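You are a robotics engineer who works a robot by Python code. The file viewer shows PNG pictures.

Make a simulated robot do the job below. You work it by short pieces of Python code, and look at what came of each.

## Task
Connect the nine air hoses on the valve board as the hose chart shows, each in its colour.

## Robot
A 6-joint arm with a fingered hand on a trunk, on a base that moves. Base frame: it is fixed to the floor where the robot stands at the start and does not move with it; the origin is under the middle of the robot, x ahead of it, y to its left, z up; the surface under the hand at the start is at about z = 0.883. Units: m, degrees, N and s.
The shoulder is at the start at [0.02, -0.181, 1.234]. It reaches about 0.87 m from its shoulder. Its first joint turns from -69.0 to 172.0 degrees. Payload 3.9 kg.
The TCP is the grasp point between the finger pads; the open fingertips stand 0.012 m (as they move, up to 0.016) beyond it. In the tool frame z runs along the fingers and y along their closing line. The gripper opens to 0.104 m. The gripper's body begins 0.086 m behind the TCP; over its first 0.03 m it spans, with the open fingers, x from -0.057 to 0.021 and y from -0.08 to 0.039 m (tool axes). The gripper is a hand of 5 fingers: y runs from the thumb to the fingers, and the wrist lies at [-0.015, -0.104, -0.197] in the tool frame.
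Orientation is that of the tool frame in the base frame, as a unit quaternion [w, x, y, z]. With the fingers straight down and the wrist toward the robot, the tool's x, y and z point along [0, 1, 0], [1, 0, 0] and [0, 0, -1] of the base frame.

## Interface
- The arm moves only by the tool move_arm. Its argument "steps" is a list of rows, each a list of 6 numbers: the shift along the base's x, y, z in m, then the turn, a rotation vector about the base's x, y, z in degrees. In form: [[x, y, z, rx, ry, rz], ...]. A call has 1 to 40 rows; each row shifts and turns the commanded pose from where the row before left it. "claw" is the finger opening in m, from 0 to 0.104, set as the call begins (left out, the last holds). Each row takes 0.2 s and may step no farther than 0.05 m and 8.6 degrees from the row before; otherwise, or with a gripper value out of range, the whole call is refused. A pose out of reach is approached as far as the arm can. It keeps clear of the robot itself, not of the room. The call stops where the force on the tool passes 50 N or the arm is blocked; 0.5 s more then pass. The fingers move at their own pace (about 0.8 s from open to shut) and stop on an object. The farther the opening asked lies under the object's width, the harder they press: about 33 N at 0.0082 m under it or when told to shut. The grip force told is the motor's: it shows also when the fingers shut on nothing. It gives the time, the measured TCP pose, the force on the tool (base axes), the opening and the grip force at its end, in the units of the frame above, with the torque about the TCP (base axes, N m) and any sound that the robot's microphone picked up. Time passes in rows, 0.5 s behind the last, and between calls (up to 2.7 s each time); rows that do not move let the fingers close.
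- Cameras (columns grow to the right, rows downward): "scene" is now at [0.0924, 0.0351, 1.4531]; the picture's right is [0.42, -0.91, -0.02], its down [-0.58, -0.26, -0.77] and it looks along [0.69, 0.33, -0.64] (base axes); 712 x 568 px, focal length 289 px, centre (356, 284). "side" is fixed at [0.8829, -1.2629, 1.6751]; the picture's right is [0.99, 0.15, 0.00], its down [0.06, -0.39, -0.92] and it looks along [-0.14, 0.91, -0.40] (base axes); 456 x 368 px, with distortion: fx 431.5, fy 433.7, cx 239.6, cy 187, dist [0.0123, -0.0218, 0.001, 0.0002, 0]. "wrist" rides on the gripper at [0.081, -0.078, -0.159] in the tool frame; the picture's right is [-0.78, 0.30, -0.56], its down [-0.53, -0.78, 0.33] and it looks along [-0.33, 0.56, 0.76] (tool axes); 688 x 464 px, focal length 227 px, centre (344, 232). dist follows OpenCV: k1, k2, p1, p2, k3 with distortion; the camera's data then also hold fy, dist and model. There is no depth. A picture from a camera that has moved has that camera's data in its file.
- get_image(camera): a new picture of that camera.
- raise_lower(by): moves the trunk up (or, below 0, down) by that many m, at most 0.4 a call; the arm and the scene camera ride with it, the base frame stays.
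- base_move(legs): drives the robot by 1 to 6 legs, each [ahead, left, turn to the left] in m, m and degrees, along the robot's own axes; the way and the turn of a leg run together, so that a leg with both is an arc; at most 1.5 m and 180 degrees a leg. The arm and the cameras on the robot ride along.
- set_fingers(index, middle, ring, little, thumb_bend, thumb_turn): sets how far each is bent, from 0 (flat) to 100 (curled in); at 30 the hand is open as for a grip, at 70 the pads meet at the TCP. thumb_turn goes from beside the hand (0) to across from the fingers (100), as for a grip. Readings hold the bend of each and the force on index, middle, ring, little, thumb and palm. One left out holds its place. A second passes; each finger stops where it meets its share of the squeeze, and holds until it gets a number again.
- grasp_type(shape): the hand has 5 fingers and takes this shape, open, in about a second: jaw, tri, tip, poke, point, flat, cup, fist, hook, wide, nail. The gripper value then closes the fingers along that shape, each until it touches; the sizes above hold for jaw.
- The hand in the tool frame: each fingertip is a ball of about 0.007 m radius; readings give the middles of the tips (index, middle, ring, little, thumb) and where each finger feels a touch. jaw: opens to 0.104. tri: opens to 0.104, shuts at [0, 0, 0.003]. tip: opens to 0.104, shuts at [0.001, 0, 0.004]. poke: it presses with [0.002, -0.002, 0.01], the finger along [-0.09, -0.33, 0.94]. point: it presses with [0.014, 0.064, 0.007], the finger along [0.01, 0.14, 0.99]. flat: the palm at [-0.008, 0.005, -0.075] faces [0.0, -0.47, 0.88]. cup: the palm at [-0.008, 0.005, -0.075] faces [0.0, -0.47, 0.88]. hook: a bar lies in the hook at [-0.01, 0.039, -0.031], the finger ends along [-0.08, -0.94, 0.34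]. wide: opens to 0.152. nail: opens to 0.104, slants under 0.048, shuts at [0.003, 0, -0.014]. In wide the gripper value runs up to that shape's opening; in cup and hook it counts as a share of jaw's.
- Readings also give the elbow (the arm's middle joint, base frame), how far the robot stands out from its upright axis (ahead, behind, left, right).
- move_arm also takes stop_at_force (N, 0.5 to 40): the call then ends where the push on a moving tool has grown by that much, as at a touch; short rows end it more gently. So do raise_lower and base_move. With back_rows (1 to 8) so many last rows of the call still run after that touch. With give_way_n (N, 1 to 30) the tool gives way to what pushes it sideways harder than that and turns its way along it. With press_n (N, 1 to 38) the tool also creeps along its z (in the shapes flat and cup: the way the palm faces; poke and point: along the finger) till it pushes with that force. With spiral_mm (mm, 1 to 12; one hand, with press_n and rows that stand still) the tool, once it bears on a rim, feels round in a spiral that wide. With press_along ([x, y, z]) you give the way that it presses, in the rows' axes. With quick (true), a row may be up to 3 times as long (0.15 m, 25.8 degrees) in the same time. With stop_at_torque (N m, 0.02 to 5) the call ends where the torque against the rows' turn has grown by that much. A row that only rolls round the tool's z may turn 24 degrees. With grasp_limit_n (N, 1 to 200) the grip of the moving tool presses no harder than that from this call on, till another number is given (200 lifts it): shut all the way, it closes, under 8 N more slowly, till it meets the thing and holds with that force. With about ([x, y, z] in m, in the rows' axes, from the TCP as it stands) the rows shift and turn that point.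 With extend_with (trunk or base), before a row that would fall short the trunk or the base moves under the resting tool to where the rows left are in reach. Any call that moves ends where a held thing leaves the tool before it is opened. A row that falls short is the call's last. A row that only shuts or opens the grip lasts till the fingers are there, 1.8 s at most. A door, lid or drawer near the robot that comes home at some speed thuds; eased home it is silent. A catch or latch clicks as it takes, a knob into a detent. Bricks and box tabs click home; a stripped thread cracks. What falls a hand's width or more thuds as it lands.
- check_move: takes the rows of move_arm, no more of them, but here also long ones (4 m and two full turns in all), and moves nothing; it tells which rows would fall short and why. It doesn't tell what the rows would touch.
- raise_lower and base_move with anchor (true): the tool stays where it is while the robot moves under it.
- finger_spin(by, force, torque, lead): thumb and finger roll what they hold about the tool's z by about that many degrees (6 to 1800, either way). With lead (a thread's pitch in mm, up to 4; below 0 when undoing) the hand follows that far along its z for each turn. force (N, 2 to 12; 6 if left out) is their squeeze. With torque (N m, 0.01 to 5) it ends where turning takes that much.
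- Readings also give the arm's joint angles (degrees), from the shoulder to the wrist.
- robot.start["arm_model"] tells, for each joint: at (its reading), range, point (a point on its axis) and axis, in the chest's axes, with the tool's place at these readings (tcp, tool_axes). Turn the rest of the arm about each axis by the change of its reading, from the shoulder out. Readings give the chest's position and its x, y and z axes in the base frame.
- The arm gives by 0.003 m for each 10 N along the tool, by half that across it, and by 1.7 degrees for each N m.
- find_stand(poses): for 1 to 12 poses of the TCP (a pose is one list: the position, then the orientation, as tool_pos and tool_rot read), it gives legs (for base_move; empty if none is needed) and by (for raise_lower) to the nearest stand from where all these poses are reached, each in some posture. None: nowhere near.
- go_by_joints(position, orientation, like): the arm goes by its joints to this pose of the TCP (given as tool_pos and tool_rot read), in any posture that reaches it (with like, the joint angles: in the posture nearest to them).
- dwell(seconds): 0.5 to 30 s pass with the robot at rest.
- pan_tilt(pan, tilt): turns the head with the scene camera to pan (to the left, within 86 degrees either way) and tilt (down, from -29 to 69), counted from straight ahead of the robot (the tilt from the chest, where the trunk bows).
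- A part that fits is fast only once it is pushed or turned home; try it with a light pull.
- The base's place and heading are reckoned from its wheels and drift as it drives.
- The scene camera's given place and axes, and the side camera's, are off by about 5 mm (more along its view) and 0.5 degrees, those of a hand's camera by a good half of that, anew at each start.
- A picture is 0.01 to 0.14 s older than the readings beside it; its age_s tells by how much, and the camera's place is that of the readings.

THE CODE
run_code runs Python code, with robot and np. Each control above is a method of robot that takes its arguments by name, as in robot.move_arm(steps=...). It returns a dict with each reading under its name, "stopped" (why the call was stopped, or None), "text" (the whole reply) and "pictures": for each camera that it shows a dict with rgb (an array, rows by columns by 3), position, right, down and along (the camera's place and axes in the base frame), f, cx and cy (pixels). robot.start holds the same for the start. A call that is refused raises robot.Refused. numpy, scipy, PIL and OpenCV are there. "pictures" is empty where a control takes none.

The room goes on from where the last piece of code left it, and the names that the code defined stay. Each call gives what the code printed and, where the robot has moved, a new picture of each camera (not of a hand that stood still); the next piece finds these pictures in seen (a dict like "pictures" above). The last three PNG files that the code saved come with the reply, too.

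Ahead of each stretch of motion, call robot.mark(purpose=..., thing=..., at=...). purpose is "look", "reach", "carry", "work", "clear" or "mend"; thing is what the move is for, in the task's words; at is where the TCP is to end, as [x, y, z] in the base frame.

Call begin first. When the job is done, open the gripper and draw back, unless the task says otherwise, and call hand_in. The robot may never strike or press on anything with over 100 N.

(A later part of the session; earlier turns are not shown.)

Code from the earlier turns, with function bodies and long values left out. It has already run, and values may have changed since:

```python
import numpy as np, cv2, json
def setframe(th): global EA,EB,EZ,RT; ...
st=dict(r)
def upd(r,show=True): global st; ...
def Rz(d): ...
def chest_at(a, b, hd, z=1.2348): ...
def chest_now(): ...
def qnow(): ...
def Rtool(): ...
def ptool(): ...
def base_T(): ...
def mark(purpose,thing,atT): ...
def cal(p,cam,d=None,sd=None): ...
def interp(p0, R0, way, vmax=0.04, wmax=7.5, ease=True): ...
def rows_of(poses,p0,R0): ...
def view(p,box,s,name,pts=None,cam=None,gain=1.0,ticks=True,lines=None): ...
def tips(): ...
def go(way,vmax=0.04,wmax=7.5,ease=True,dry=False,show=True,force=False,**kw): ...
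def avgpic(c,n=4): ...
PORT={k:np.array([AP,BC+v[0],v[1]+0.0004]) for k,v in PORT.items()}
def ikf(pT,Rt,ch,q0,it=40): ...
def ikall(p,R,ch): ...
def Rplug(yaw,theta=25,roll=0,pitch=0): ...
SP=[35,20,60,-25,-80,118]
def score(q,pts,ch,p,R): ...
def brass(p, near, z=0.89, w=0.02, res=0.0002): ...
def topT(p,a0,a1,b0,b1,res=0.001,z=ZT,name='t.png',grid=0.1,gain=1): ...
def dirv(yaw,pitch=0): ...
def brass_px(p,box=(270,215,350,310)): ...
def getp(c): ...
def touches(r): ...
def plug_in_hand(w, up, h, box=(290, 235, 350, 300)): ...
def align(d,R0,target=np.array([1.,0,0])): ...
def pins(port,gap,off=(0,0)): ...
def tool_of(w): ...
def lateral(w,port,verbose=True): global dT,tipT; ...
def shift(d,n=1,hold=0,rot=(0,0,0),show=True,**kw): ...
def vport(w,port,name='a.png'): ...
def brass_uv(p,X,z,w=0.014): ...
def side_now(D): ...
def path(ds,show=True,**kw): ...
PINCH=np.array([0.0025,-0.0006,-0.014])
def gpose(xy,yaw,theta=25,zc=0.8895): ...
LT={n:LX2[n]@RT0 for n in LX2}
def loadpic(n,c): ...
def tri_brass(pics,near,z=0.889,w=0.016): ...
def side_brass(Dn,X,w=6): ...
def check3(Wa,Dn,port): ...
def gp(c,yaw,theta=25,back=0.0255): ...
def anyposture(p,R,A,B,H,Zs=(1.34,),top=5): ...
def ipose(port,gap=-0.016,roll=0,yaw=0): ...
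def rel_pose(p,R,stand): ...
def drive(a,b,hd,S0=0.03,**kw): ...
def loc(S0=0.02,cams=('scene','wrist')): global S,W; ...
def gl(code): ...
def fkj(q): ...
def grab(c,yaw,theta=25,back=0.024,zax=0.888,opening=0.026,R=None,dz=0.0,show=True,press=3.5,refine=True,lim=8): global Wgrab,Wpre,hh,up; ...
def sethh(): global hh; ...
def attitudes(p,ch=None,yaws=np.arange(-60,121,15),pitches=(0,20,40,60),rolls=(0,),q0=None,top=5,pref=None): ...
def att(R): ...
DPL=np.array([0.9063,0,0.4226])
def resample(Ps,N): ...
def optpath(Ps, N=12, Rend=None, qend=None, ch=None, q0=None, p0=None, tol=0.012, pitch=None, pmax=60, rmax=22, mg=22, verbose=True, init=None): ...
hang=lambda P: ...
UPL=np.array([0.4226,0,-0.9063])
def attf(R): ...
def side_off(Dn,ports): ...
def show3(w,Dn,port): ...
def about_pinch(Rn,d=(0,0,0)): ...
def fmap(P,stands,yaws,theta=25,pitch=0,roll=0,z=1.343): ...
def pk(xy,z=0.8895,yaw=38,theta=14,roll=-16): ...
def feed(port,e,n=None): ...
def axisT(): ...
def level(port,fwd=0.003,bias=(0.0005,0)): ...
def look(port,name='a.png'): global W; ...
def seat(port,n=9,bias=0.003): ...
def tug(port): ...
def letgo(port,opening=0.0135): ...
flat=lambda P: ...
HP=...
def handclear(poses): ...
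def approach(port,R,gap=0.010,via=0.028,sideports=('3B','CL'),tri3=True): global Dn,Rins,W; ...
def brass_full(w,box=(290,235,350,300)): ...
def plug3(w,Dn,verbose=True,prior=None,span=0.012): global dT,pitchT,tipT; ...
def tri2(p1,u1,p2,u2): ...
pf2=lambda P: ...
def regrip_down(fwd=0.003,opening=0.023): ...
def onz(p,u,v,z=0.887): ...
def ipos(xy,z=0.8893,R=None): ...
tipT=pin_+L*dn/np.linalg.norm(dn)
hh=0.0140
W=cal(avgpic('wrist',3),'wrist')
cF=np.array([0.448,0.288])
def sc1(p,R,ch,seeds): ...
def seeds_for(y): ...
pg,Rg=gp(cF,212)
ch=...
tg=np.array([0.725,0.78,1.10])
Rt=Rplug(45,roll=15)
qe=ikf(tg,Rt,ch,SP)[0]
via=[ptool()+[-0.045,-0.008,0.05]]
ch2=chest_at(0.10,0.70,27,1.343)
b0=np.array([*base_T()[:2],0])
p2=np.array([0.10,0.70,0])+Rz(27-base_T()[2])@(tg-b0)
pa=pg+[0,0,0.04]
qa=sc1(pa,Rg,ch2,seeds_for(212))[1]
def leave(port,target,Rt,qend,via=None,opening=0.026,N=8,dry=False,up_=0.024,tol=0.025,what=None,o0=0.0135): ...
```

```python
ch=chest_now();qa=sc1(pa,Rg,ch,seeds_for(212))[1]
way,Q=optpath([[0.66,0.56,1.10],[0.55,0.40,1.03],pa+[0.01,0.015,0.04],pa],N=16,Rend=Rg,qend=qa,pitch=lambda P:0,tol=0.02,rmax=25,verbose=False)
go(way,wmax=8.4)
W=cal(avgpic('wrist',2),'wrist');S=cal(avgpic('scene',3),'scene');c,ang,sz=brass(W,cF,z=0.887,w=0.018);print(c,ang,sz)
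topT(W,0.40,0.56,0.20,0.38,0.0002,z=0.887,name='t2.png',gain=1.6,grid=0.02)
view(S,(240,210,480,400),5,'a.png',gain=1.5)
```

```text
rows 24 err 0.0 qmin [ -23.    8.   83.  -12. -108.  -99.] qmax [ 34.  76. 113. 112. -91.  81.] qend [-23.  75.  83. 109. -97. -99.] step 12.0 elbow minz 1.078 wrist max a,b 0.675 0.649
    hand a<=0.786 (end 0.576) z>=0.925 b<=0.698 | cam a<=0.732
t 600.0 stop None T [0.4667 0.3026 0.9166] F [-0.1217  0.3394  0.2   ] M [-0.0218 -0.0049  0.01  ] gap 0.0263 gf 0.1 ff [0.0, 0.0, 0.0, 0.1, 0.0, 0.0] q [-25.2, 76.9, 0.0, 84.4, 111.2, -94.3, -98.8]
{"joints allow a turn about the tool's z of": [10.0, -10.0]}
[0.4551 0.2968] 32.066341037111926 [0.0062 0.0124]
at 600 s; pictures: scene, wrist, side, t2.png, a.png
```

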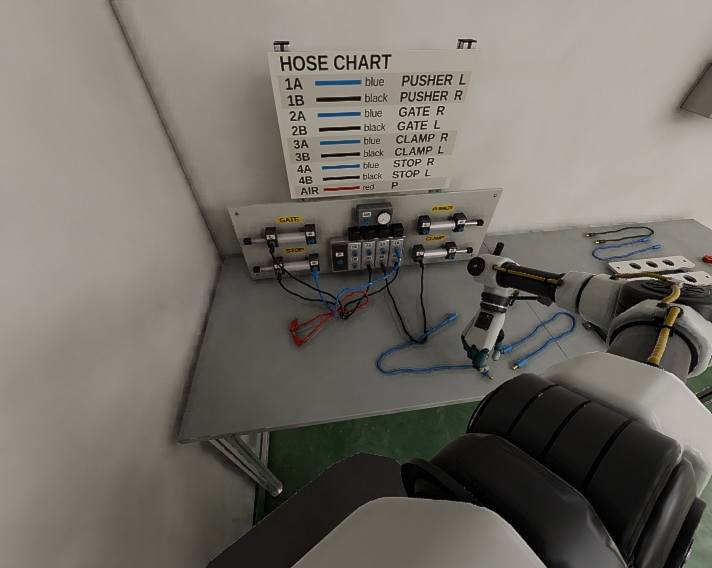

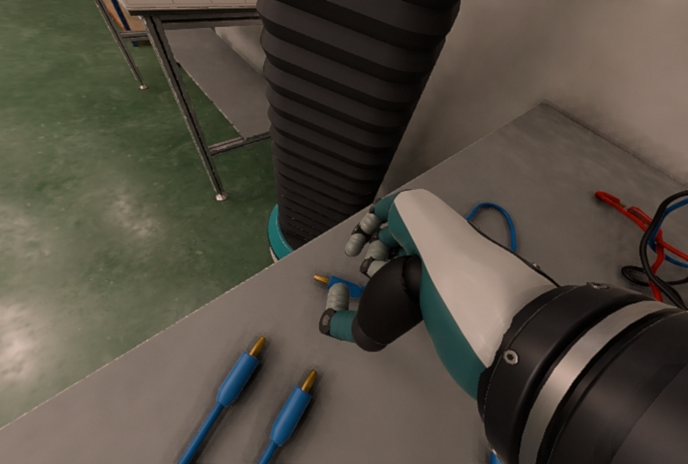

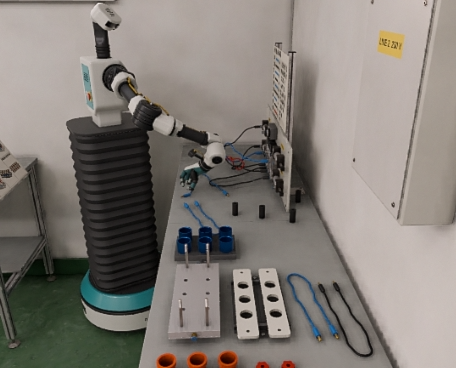

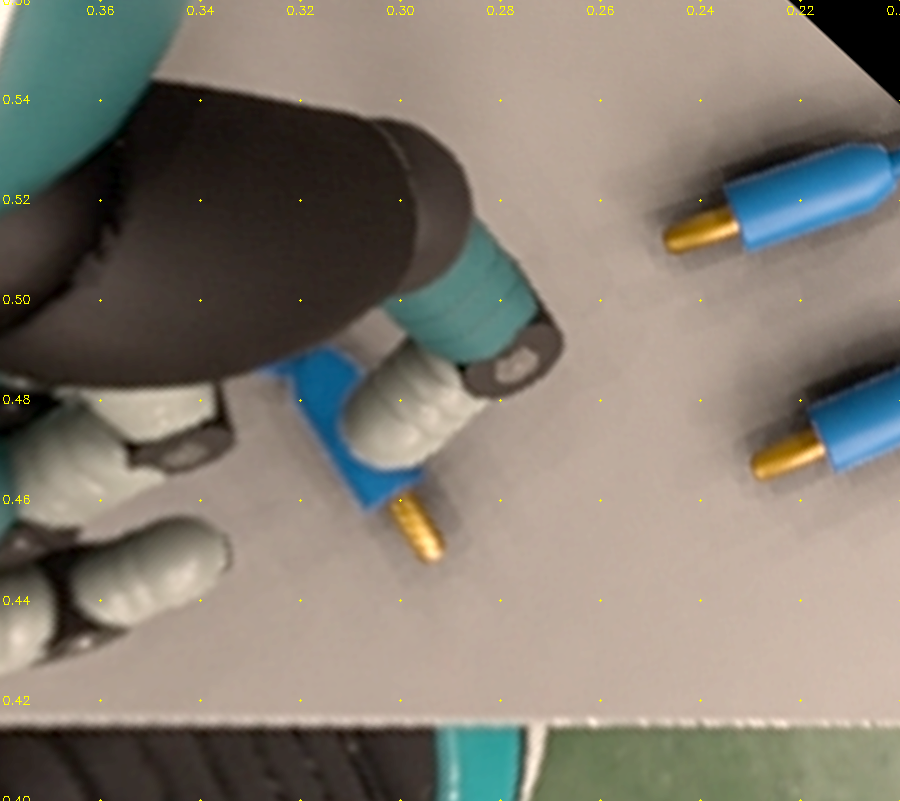

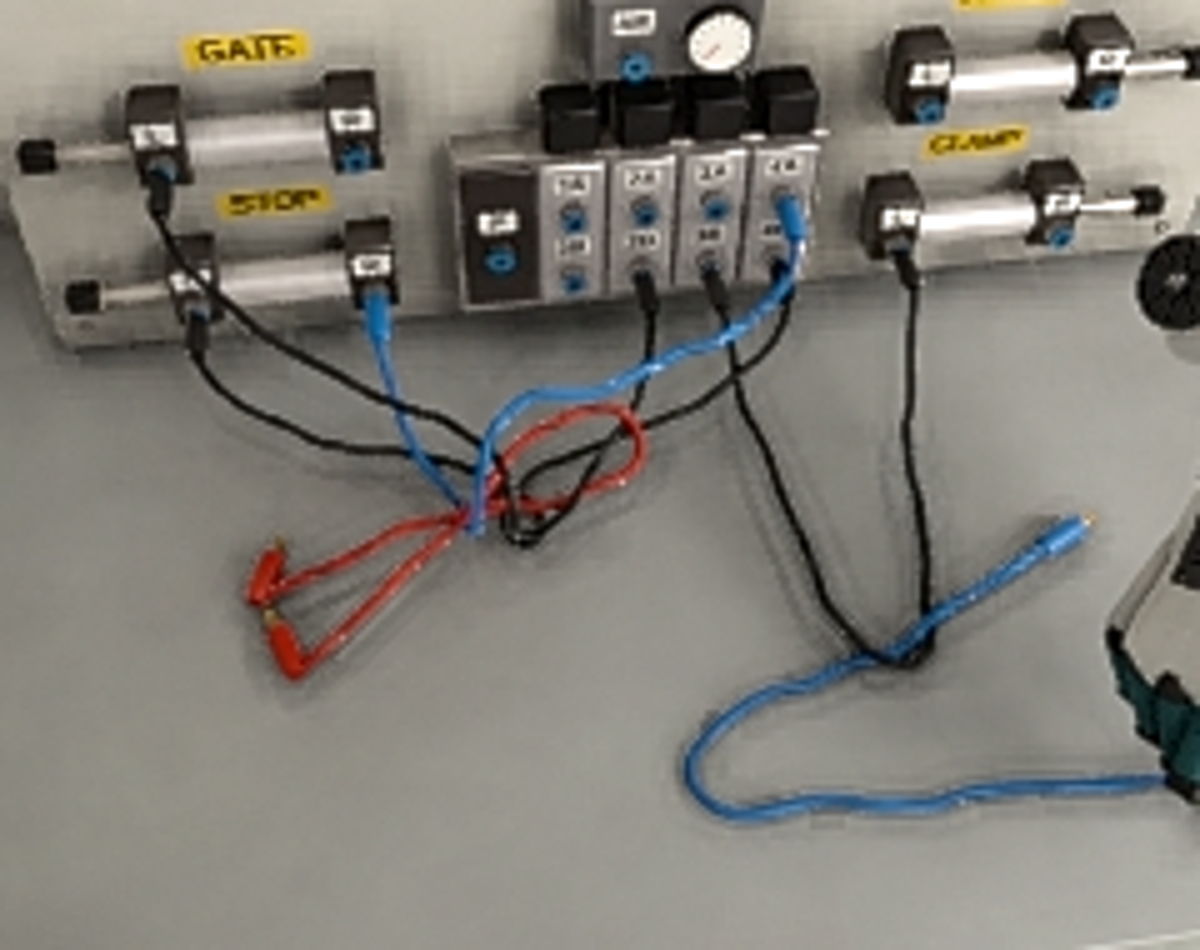

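```python
grab(c,210.5,back=0.027,zax=0.887)
```

```text
refined [0.4548 0.2967] 211.5 [0.0065 0.0122] shift [-0.0002 -0.    ]
t 602.0 stop None T [0.4774 0.3079 0.8735] F [ 0.3163 -0.8     2.5   ] M [-0.0679 -0.0243 -0.02  ] gap 0.0264 gf 0.1 ff [0.1, 0.0, 0.0, 0.0, 2.4, 0.0] q [-11.4, 62.0, 0.0, 75.7, 94.9, -104.6, -99.3]
{'touch': [None, None, None, None, [-0.0022, -0.0238, -0.0084]], "joints allow a turn about the tool's z of": [30.0, -10.0]}
t 603.2 stop None T [0.4773 0.308  0.873 ] F [-0.1694 -0.267   2.3   ] M [ 0.0025 -0.0315  0.03  ] gap 0.0114 gf 8.2 ff [4.1, 0.0, 0.0, 0.0, 2.8, 0.0] q [-11.4, 61.9, 0.0, 75.6, 94.8, -104.6, -99.4]
{'mean force': [0.24, -0.21, 3.32], 'touch': [[-0.0001, 0.0088, -0.0123], None, None, None, [0.0041, -0.0099, -0.0118]], "joints allow a turn about the tool's z of": [30.0, -10.0]}
tips [[0.4744 0.3191 0.8864]
 [0.488  0.2978 0.8883]] [[0.4774, 0.3182, 0.8841], None, None, None, [0.4835, 0.3001, 0.8854]]
hh 0.0139 (array([313.4, 265. ]), np.float64(10.4), array([ 7.4, 16. ]))
at 603 s; pictures: scene, wrist, side, a.png
```

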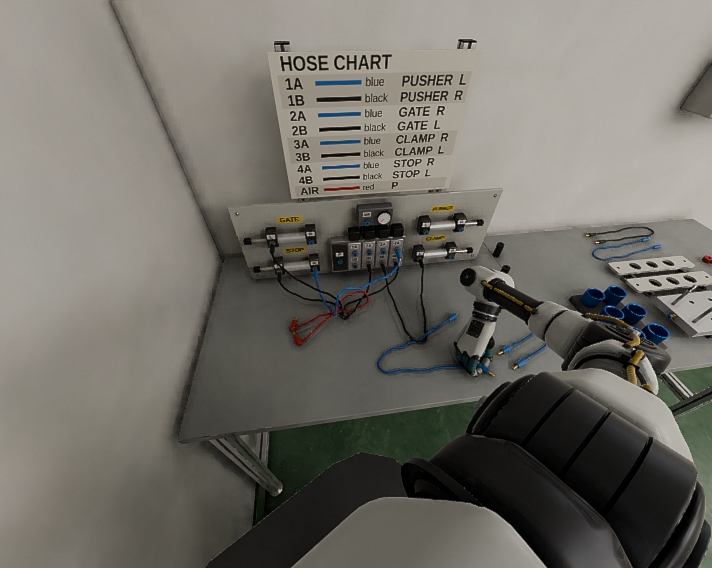

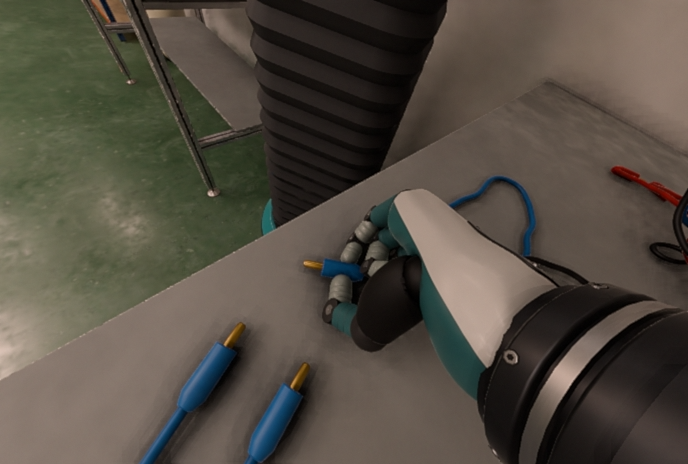

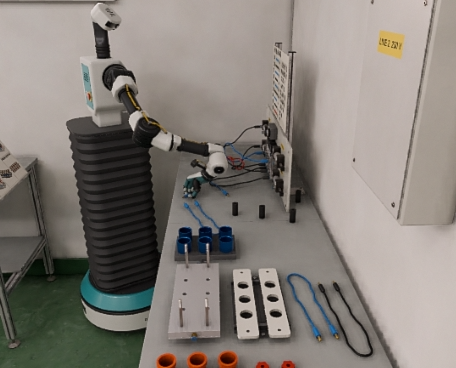

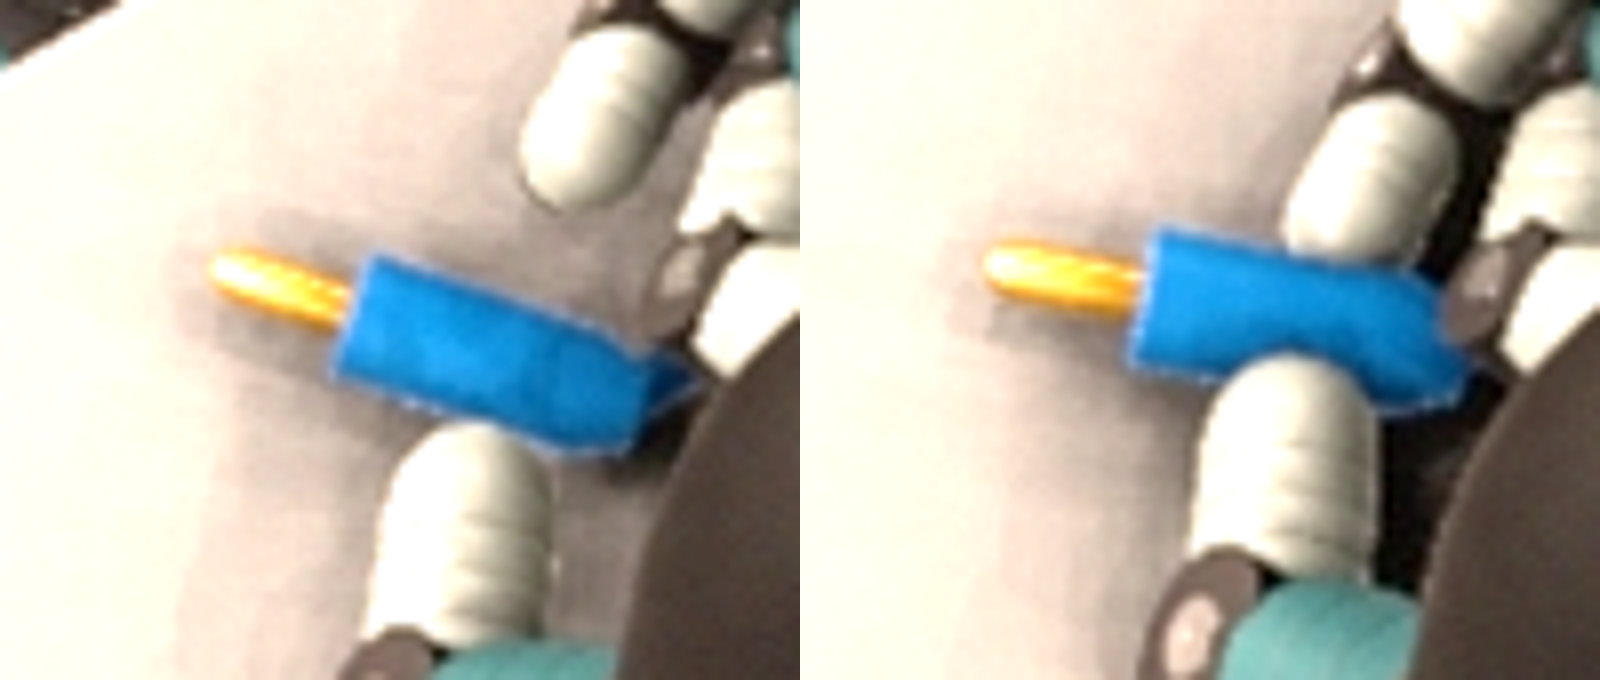

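```python
W=getp('wrist');c,ang,sz=brass(W,c,z=0.887,w=0.018);print(c,ang,sz)
f_=onz(W,280+(1145-800)/8,230+298/8,0.8865);r_=onz(W,280+(1420-800)/8,230+345/8,0.8865);d=f_-r_;yaw=np.degrees(np.arctan2(d[1],d[0]))%360;print(f_,r_,yaw)
for y in (yaw,yaw+3):
    p,R=gp(c,y,back=0.027);q,e_,pts=ikf(p,R,chest_now(),qnow());print(y,q.round(),e_)
```

```text
[0.461  0.2914] 40.54270408106814 [0.0064 0.0127]
[0.467  0.2964 0.8865] [0.4876 0.3151 0.8865] 222.21034207693512
222.21034207693512 [  -8.   58.   78.   85. -112. -106.] 0.0001327565513234145
225.21034207693512 [  -8.   57.   79.   83. -113. -107.] 5.7694310420442455e-06
at 603 s; pictures: none, as the robot has not moved
```

```python
mark('mend','square the pinch on the blue plug',ptool())
Rn=Rplug(222,24);pn=np.r_[f_[:2]-dirv(222)[:2]*0.019,ptool()[2]+0.0139+0.0025]+dirv(312)*0.001-Rn@PINCH
r=path([[0,0,0.001],[0,0,0.001]],claw=0.019,show=False)
go([(pn,Rn)],vmax=0.004,wmax=5,ease=False,show=False)
r=path([[0,0,-0.0012]]*4,stop_at_force=3,show=False)
r=path([[0,0,0]]*6,claw=0,grasp_limit_n=8,press_n=3.5,press_along=[0,0,-1]);print(tips()[[0,4]],touches(r))
W1=getp('wrist');view(W1,(280,230,380,315),8,'a.png',gain=1.8);print(brass_px(W1,(290,235,350,300)))
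```

```text
t 609.6 stop None T [0.4792 0.3076 0.8738] F [ 0.2429 -0.2665  3.7   ] M [ 0.0606 -0.0048 -0.02  ] gap 0.0074 gf 8.0 ff [11.7, 0.0, 0.0, 0.1, 9.3, 0.0] q [-9.5, 59.2, 0.0, 78.8, 86.9, -109.7, -105.5]
{'mean force': [-0.02, -0.01, 3.42], 'touch': [[0.0019, 0.0071, -0.0126], None, None, None, [0.0032, -0.008, -0.0144]], "joints allow a turn about the tool's z of": [40.0, 0.0]}
[[0.4751 0.3156 0.8879]
 [0.4907 0.3001 0.888 ]] [[0.477, 0.3151, 0.8861], None, None, None, [0.4867, 0.3036, 0.8883]]
(array([312.6, 261.8]), np.float64(15.7), array([ 7.3, 15.8]))
at 610 s; pictures: scene, wrist, side, a.png
```

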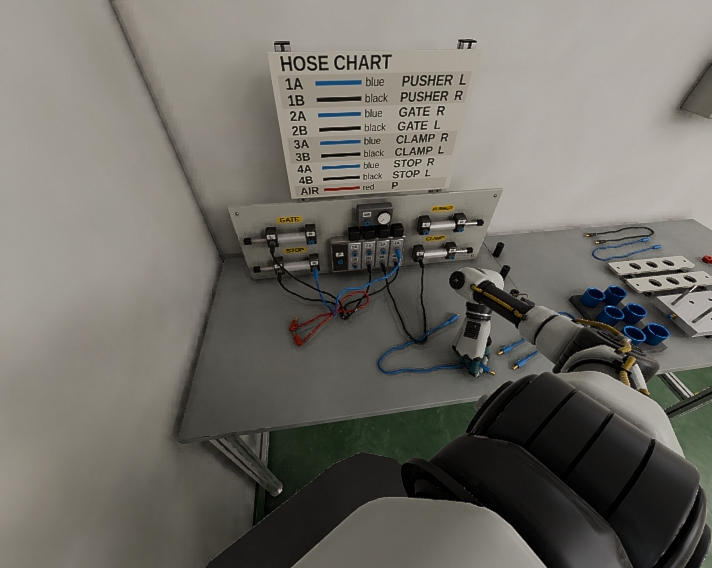

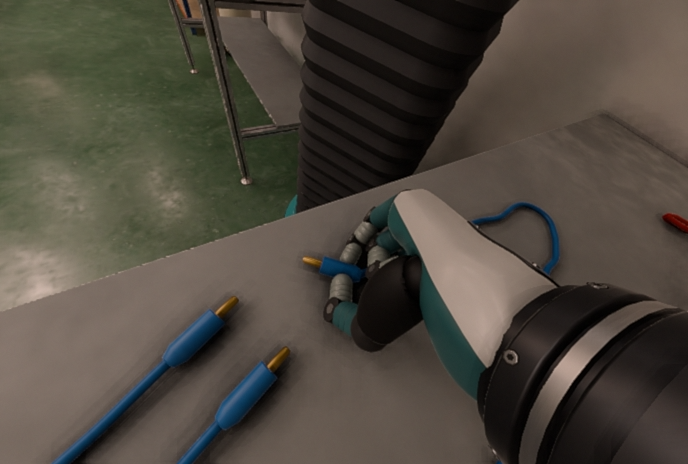

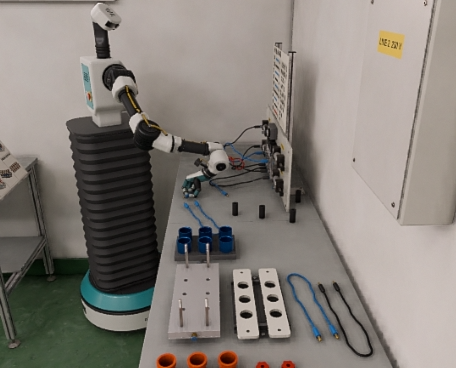

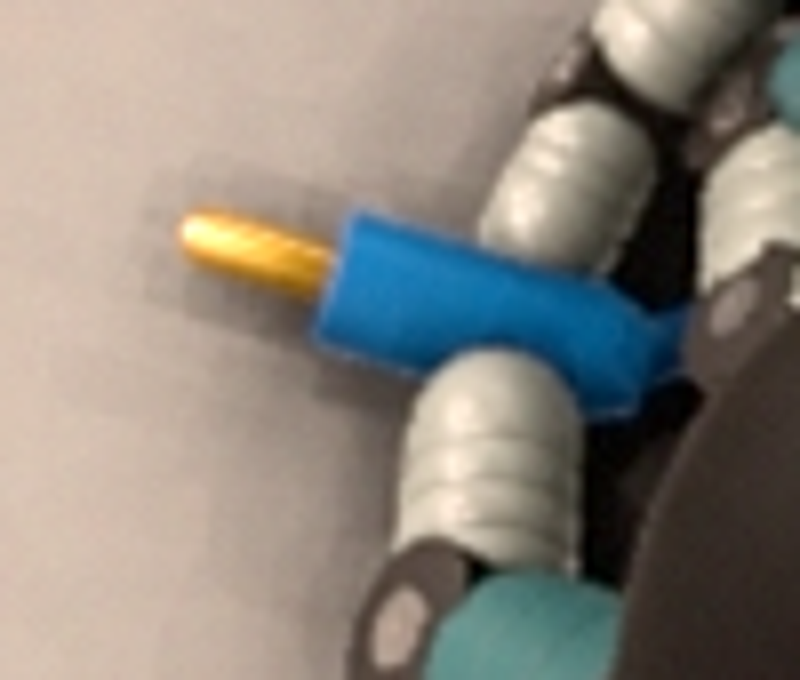

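```python
def guess_tip(pitch=12):
    global tipT,dT,LT
    sethh();w=getp('wrist');u=Rtool().T@np.array([0,0,1.]);pin_=axisT()
    pc,d0,sz=plug_in_hand(w,u,pin_@u);t=pc+0.008*d0;LT=np.linalg.norm(t-pin_)
    dn=np.cos(np.radians(pitch))*DPL+np.sin(np.radians(pitch))*UPL;dn[1]=d0[1];dT=dn/np.linalg.norm(dn);tipT=pin_+LT*dT
    print('hh',round(hh,4),'L',round(LT,4),'skew',round(np.degrees(np.arcsin(-d0[1])),1))
guess_tip(12)
ch=chest_now();Rins=Rplug(-4,roll=8);pre=pins('3A',0.028);qpre=ikf(pre,Rins,ch,SP)[0]
p1=ptool()+[0.002,0.002,0.018];q1=ikf(p1,Rtool(),ch,qnow())[0]
pf=lambda P: float(np.interp(P[2],[0.89,0.97,1.06],[0,12,22]))
wayC,Q=optpath([[0.52,0.345,0.99],[0.62,0.42,1.07],[0.72,0.475,1.055],pre],N=20,q0=q1,p0=p1,Rend=Rins,qend=qpre,pitch=pf,tol=0.015,rmax=25,wp=15)
wayC=[(p1,Rtool(),0.009)]+wayC
go(wayC,vmax=0.04,wmax=8.4,dry=True)
print(handclear([(pins('3A',-0.022),Rins)])[0])
```

```text
hh 0.0133 L 0.0348 skew 5.6
[0.493 0.316 0.908] [-154    1    3] [ -13   67   80  101 -102  -91] off 0.006 clr 0.33
[0.501 0.325 0.929] [-168    4    4] [-14  72  78 110 -97 -79] off 0.006 clr 0.34
[0.509 0.334 0.951] [-180    9    4] [-13  74  75 117 -96 -69] off 0.006 clr 0.35
[0.518 0.343 0.971] [171  13   5] [-12  75  72 122 -96 -61] off 0.007 clr 0.35
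[0.531 0.353 0.988] [164  17   5] [ -9  76  70 125 -96 -54] off 0.008 clr 0.35
[0.546 0.365 1.003] [158  19   5] [ -6  75  68 127 -96 -47] off 0.007 clr 0.35
[0.563 0.377 1.017] [153  21   5] [ -3  75  68 127 -96 -42] off 0.006 clr 0.35
[0.579 0.389 1.031] [150  22   6] [  0  74  67 127 -96 -36] off 0.005 clr 0.35
[0.594 0.401 1.045] [146  23   7] [  4  73  68 125 -95 -29] off 0.004 clr 0.35
[0.611 0.413 1.058] [142  23   9] [  7  73  69 123 -94 -22] off 0.004 clr 0.34
[0.628 0.424 1.067] [137  23  12] [ 10  72  71 119 -92 -14] off 0.003 clr 0.34
[0.647 0.436 1.066] [130  21  16] [ 12  70  73 113 -89  -4] off 0.001 clr 0.34
[0.668 0.447 1.063] [121  19  20] [ 14  68  76 105 -86   6] off 0.001 clr 0.33
[0.69  0.459 1.06 ] [111  14  24] [ 15  66  80  95 -83  19] off 0.002 clr 0.32
[0.712 0.472 1.056] [98  8 25] [ 16  63  85  83 -82  33] off 0.003 clr 0.31
[0.731 0.48  1.045] [83  2 25] [ 17  58  89  67 -83  49] off 0.004 clr 0.3
[0.748 0.484 1.025] [63 -4 24] [ 18  51  91  49 -86  66] off 0.007 clr 0.27
[0.767 0.487 1.004] [41 -5 20] [ 20  41  90  28 -90  83] off 0.011 clr 0.23
[0.782 0.487 0.983] [17 -4 16] [ 24  30  84   4 -93 101] off 0.012 clr 0.18
[0.785 0.492 0.968] [-4  0  8] [ 29  19  73 -20 -95 120] off 0.0 clr 0.14
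rows 32 err 0.0 qmin [ -13.   19.   68.  -20. -110. -105.] qmax [ 29.  75.  92. 127. -82. 120.] qend [ 29.  19.  73. -20. -95. 120.] step 11.0 elbow minz 1.08 wrist max a,b 0.702 0.578
    hand a<=0.810 (end 0.792) z>=0.887 b<=0.547 | cam a<=0.811
hand a<=0.842 (end 0.842) z>=0.973 b<=0.547 | cam a<=0.861
at 610 s; pictures: scene, wrist, side
```

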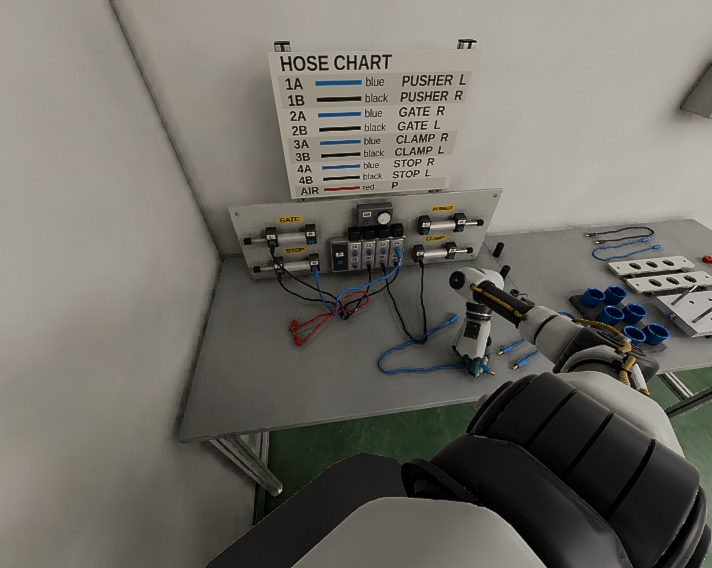

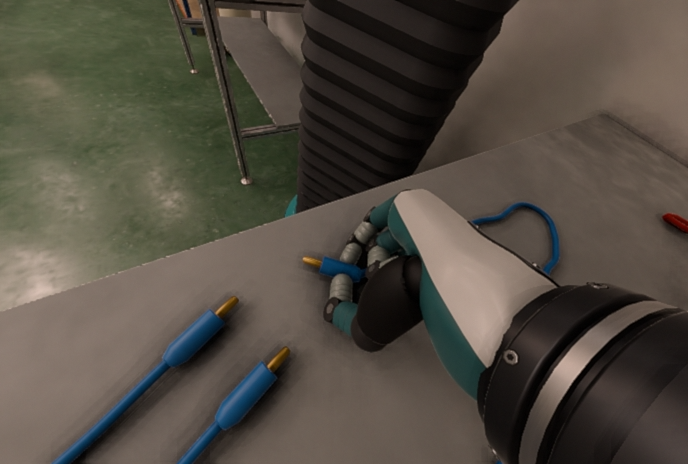

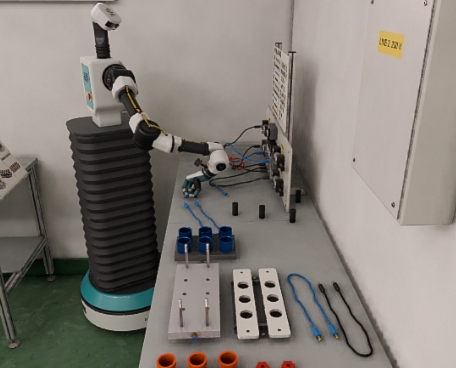

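```python
def plugclear(p,R,port):
    P=p+HP@R.T;a=np.clip(P[:,0],0.812,0.8436);return np.linalg.norm(P-np.stack([a,np.full_like(a,PORT[port][1]),np.full_like(a,PORT[port][2])],1),axis=1).min()-0.0065
for ro in (0,4,8):
    Rins=Rplug(-4,roll=ro);print(ro,round(plugclear(pins('3A',-0.018),Rins,'4A'),4),(pins('3A',-0.018)+Rins@np.array([0.087,-0.084,-0.168])).round(3))
Rins=Rplug(-4,roll=5);pre=pins('3A',0.026);qpre=ikf(pre,Rins,ch,SP)[0]
wayC,Q=optpath([[0.52,0.345,0.99],[0.62,0.42,1.07],[0.72,0.48,1.06],pre+[-0.018,0,0.035],pre],N=20,q0=q1,p0=p1,Rend=Rins,qend=qpre,pitch=pf,tol=0.012,rmax=22,wp=15,verbose=False)
wayC=[(p1,Rtool(),0.009)]+wayC
mark('carry','blue hose to 3A',pins('3A',-0.016))
r=go(wayC,vmax=0.04,wmax=8.4)
W=getp('wrist');Dn=side_now(avgpic('side',4));sethh()
print(brass_px(W,(295,232,350,290)))
x=plug3(W,Dn,prior=0.006);e=x-PORT['3A'];print(e*1000,side_off(Dn,('CL',)));show3(W,Dn,'3A')
```

```text
0 0.0191 [0.845 0.573 1.158]
4 0.0206 [0.844 0.561 1.163]
8 0.0186 [0.843 0.549 1.167]
rows 32 err 0.0 qmin [ -13.   18.   68.  -24. -110. -105.] qmax [ 30.  76.  93. 127. -81. 119.] qend [ 30.  18.  70. -24. -94. 119.] step 11.0 elbow minz 1.08 wrist max a,b 0.701 0.587
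    hand a<=0.813 (end 0.794) z>=0.887 b<=0.551 | cam a<=0.814
t 616.3 stop None T [0.7874 0.4929 0.9671] F [ 1.3591 -0.7502  2.3   ] M [-0.0291  0.0072  0.07  ] gap 0.0069 gf 8.3 ff [8.2, 0.0, 0.0, 0.0, 8.0, 0.0] q [29.1, 18.0, 0.0, 71.6, -23.4, -94.2, 118.9]
{'touch': [[0.0028, 0.0044, -0.0148], None, None, None, [0.0027, -0.0082, -0.0144]], "joints allow a turn about the tool's z of": [60.0, -270.0]}
(array([312.5, 261.9]), np.float64(16.1), array([ 6.2, 17.3]))
brass(tool) [ 0.0275 -0.0078 -0.0087] L 0.0261 q 18.8 in-hand pitch 12.1 world yaw,pitch [ 6.8 13.2]
[-24.4247   4.8516   1.9043] [0.22]
at 616 s; pictures: scene, wrist, side, a.png
```

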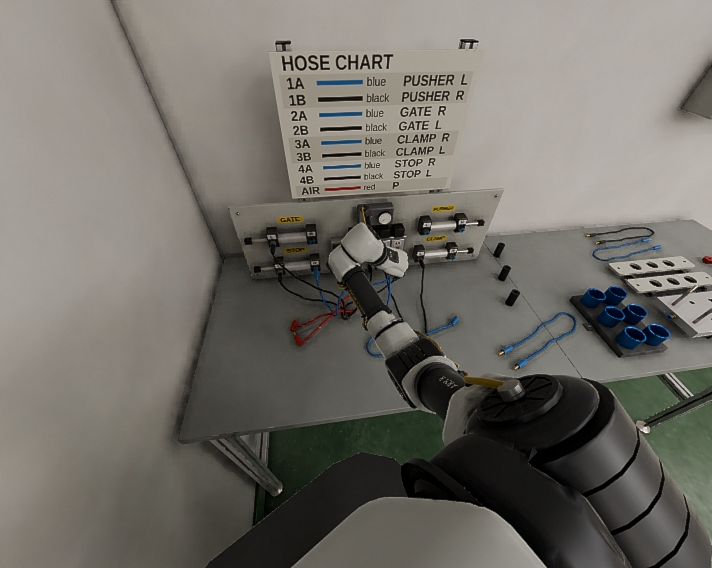

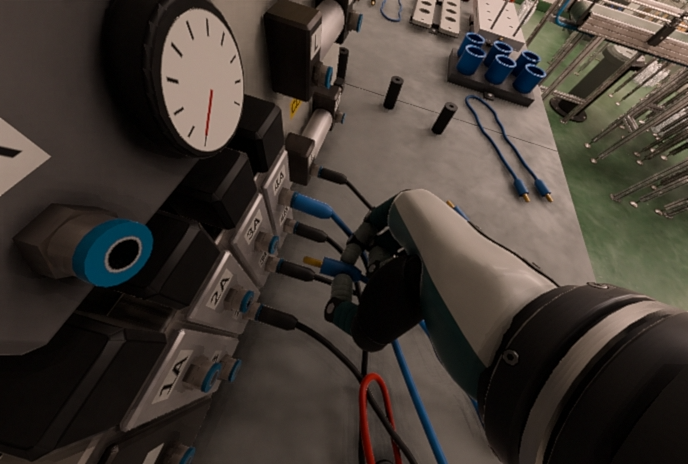

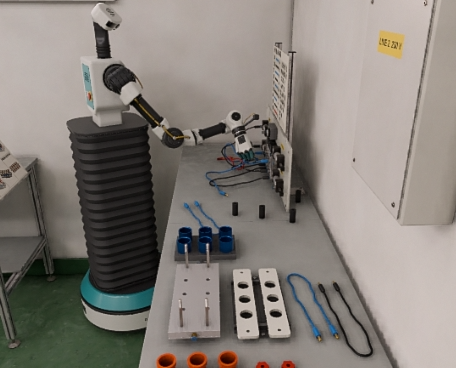

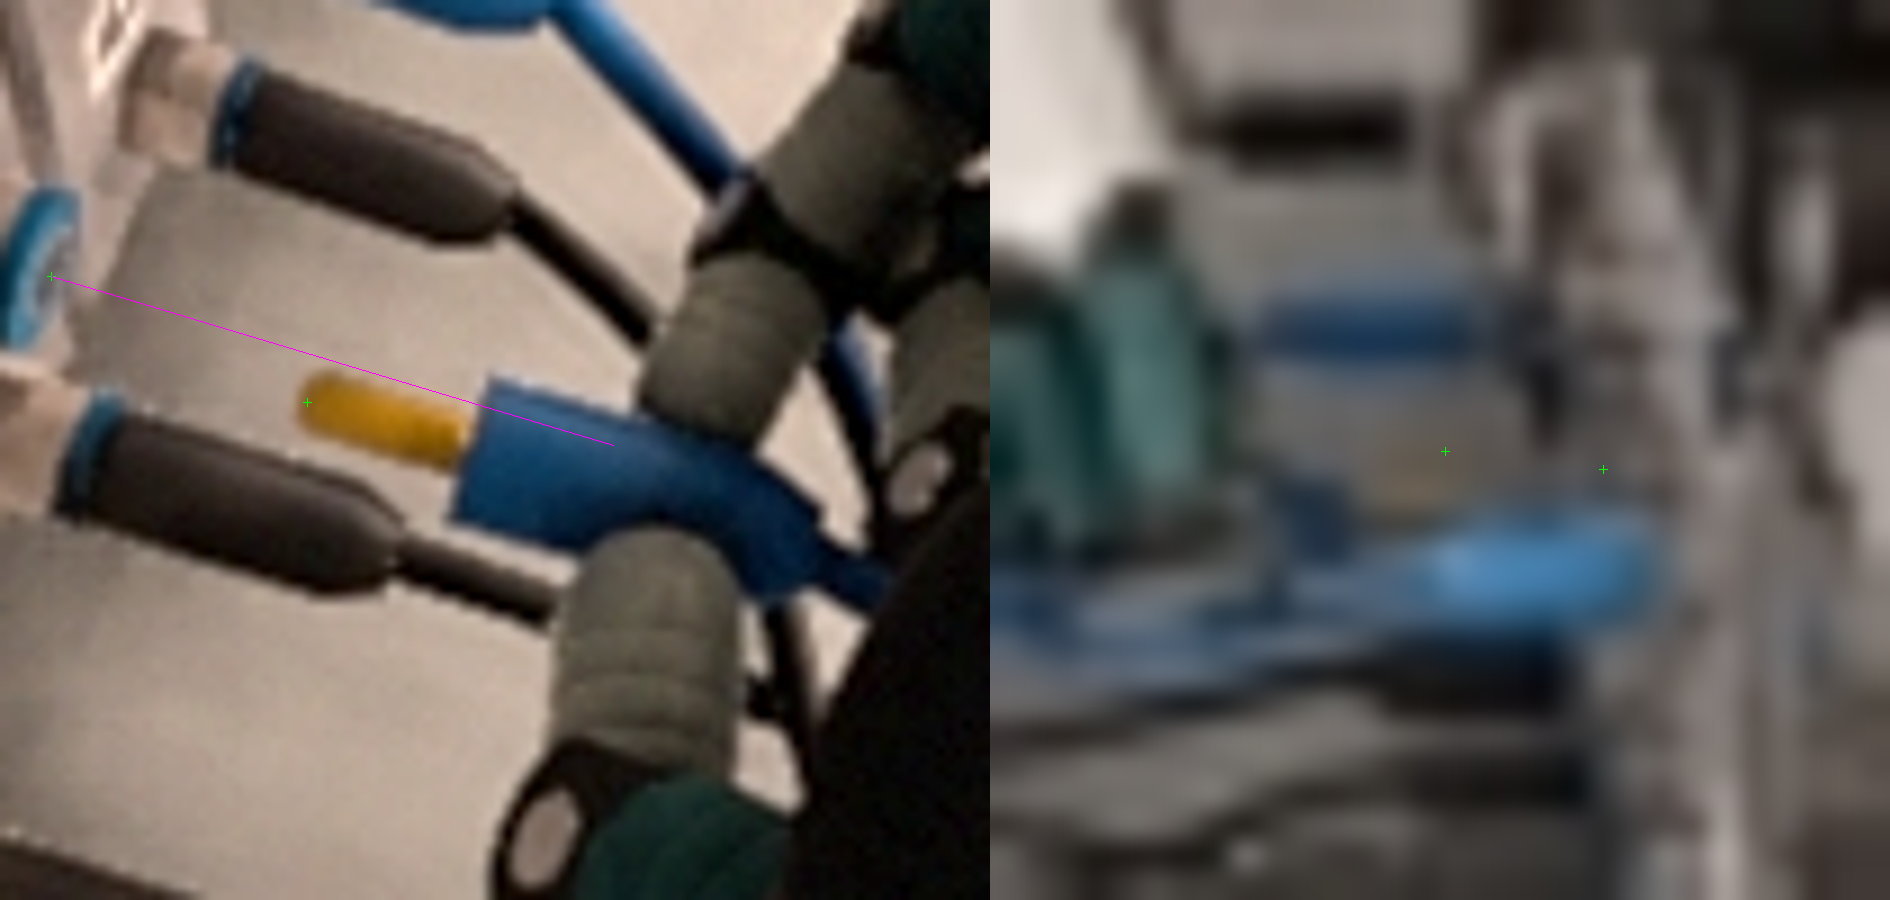

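```python
def near(port,R,gap=0.009,prior=0.005,n=5,ports=('CL',)):
    global Rins,W,Dn
    Rins=R;r=go([(pins(port,gap),Rins)],vmax=0.012,show=False)
    W=getp('wrist');Dn=side_now(avgpic('side',n));sethh()
    print(st['time_s'],st['touch'],st['finger forces'],(np.array(st['wrist_force'])@RT).round(1),brass_px(W,(295,232,350,290)))
    x=plug3(W,Dn,prior=prior);e=x-PORT[port];print((e*1000).round(1),side_off(Dn,ports));show3(W,Dn,port);return e
e=near('3A',Rplug(-6,roll=5))
```

```text
617.4 [[0.0032, 0.0056, -0.014], None, None, None, [0.0025, -0.0083, -0.0136]] [9.3, 0.0, 0.1, 0.0, 9.2, 0.1] [-5.2  2.5  1.4] (array([312.4, 261.8]), np.float64(16.6), array([ 6.1, 17.4]))
brass(tool) [ 0.029  -0.0097 -0.0128] L 0.0275 q 67.7 in-hand pitch 22.7 world yaw,pitch [ 8.4 23.8]
[-10.7   0.3   6.3] [0.2]
at 617 s; pictures: scene, wrist, side, a.png
```

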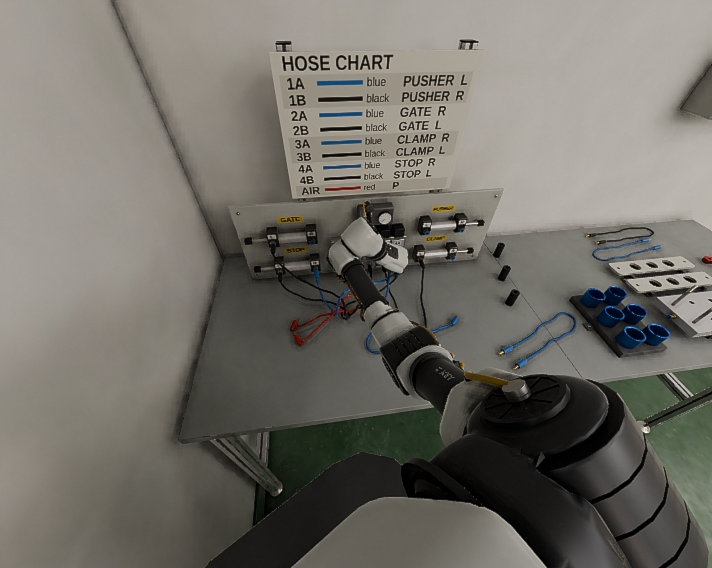

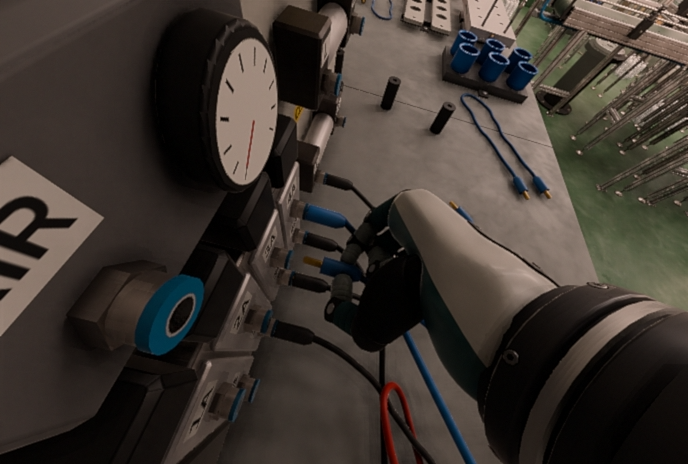

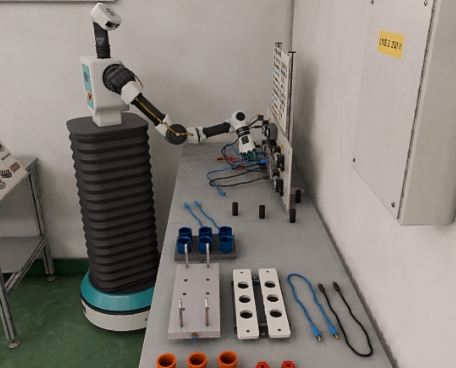

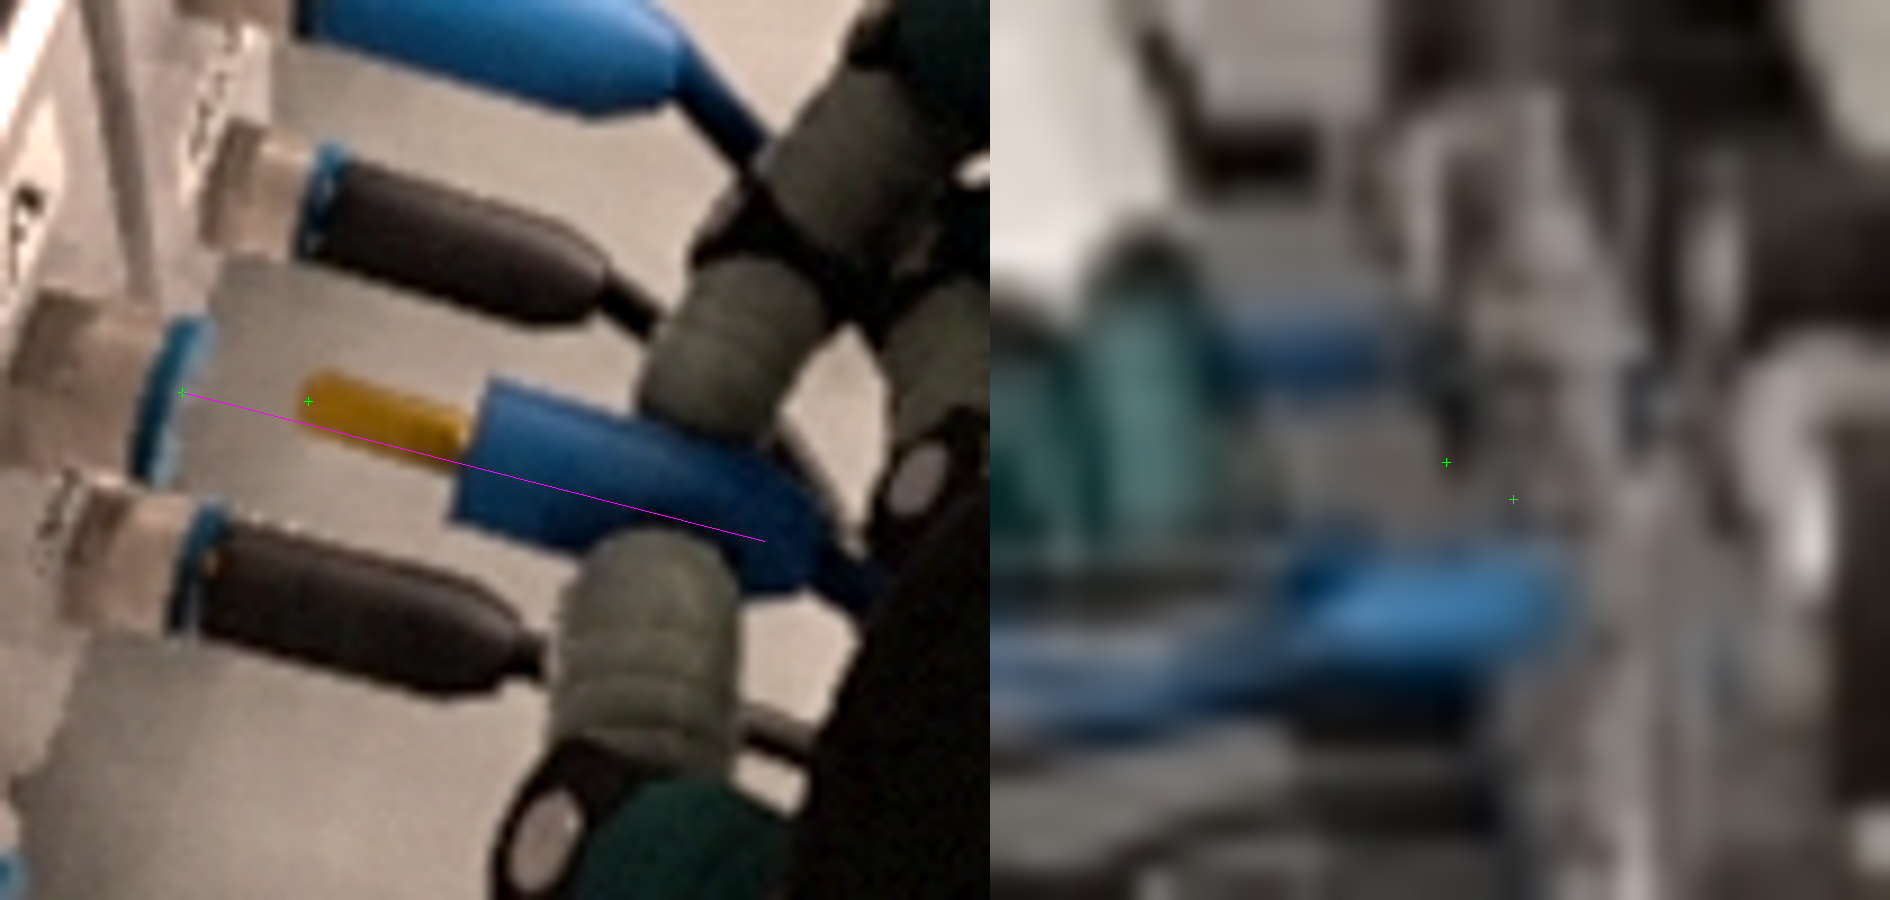

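```python
r=upd(robot.dwell(seconds=0.5));F=np.array(r['mean force'] if 'mean force' in r else r['wrist_force'])@RT;M=np.array(r['torque'])@RT
r0=np.cross(F,M)/(F@F);print(F,M,'line through',ptool()+r0,'dir',F/np.linalg.norm(F))
S=cal(avgpic('scene',3),'scene');view(S,(330,220,470,370),7,'a.png',gain=1.5)
Dn=side_now(avgpic('side',6));view(Dn,(195,125,275,205),12,'b.png',gain=1.3)
```

```text
t 617.9 stop None T [0.8041 0.4858 0.9662] F [-4.079   3.4874  1.6   ] M [-0.0315 -0.0437 -0.16  ] gap 0.0064 gf 7.3 ff [9.2, 0.0, 0.0, 0.0, 9.2, 0.0] q [33.5, 18.2, 0.0, 64.0, -23.9, -92.7, 120.9]
{'mean force': [-4.42, 1.52, 0.81], 'touch': [[0.0028, 0.0057, -0.0142], None, None, None, [0.0028, -0.0085, -0.0143]]}
[-3.9226  2.5417  0.81  ] [-0.0315 -0.0437 -0.16  ] line through [0.7876 0.4568 0.9774] dir [-0.8269  0.5358  0.1708]
at 618 s; pictures: scene, wrist, side, a.png, b.png
```

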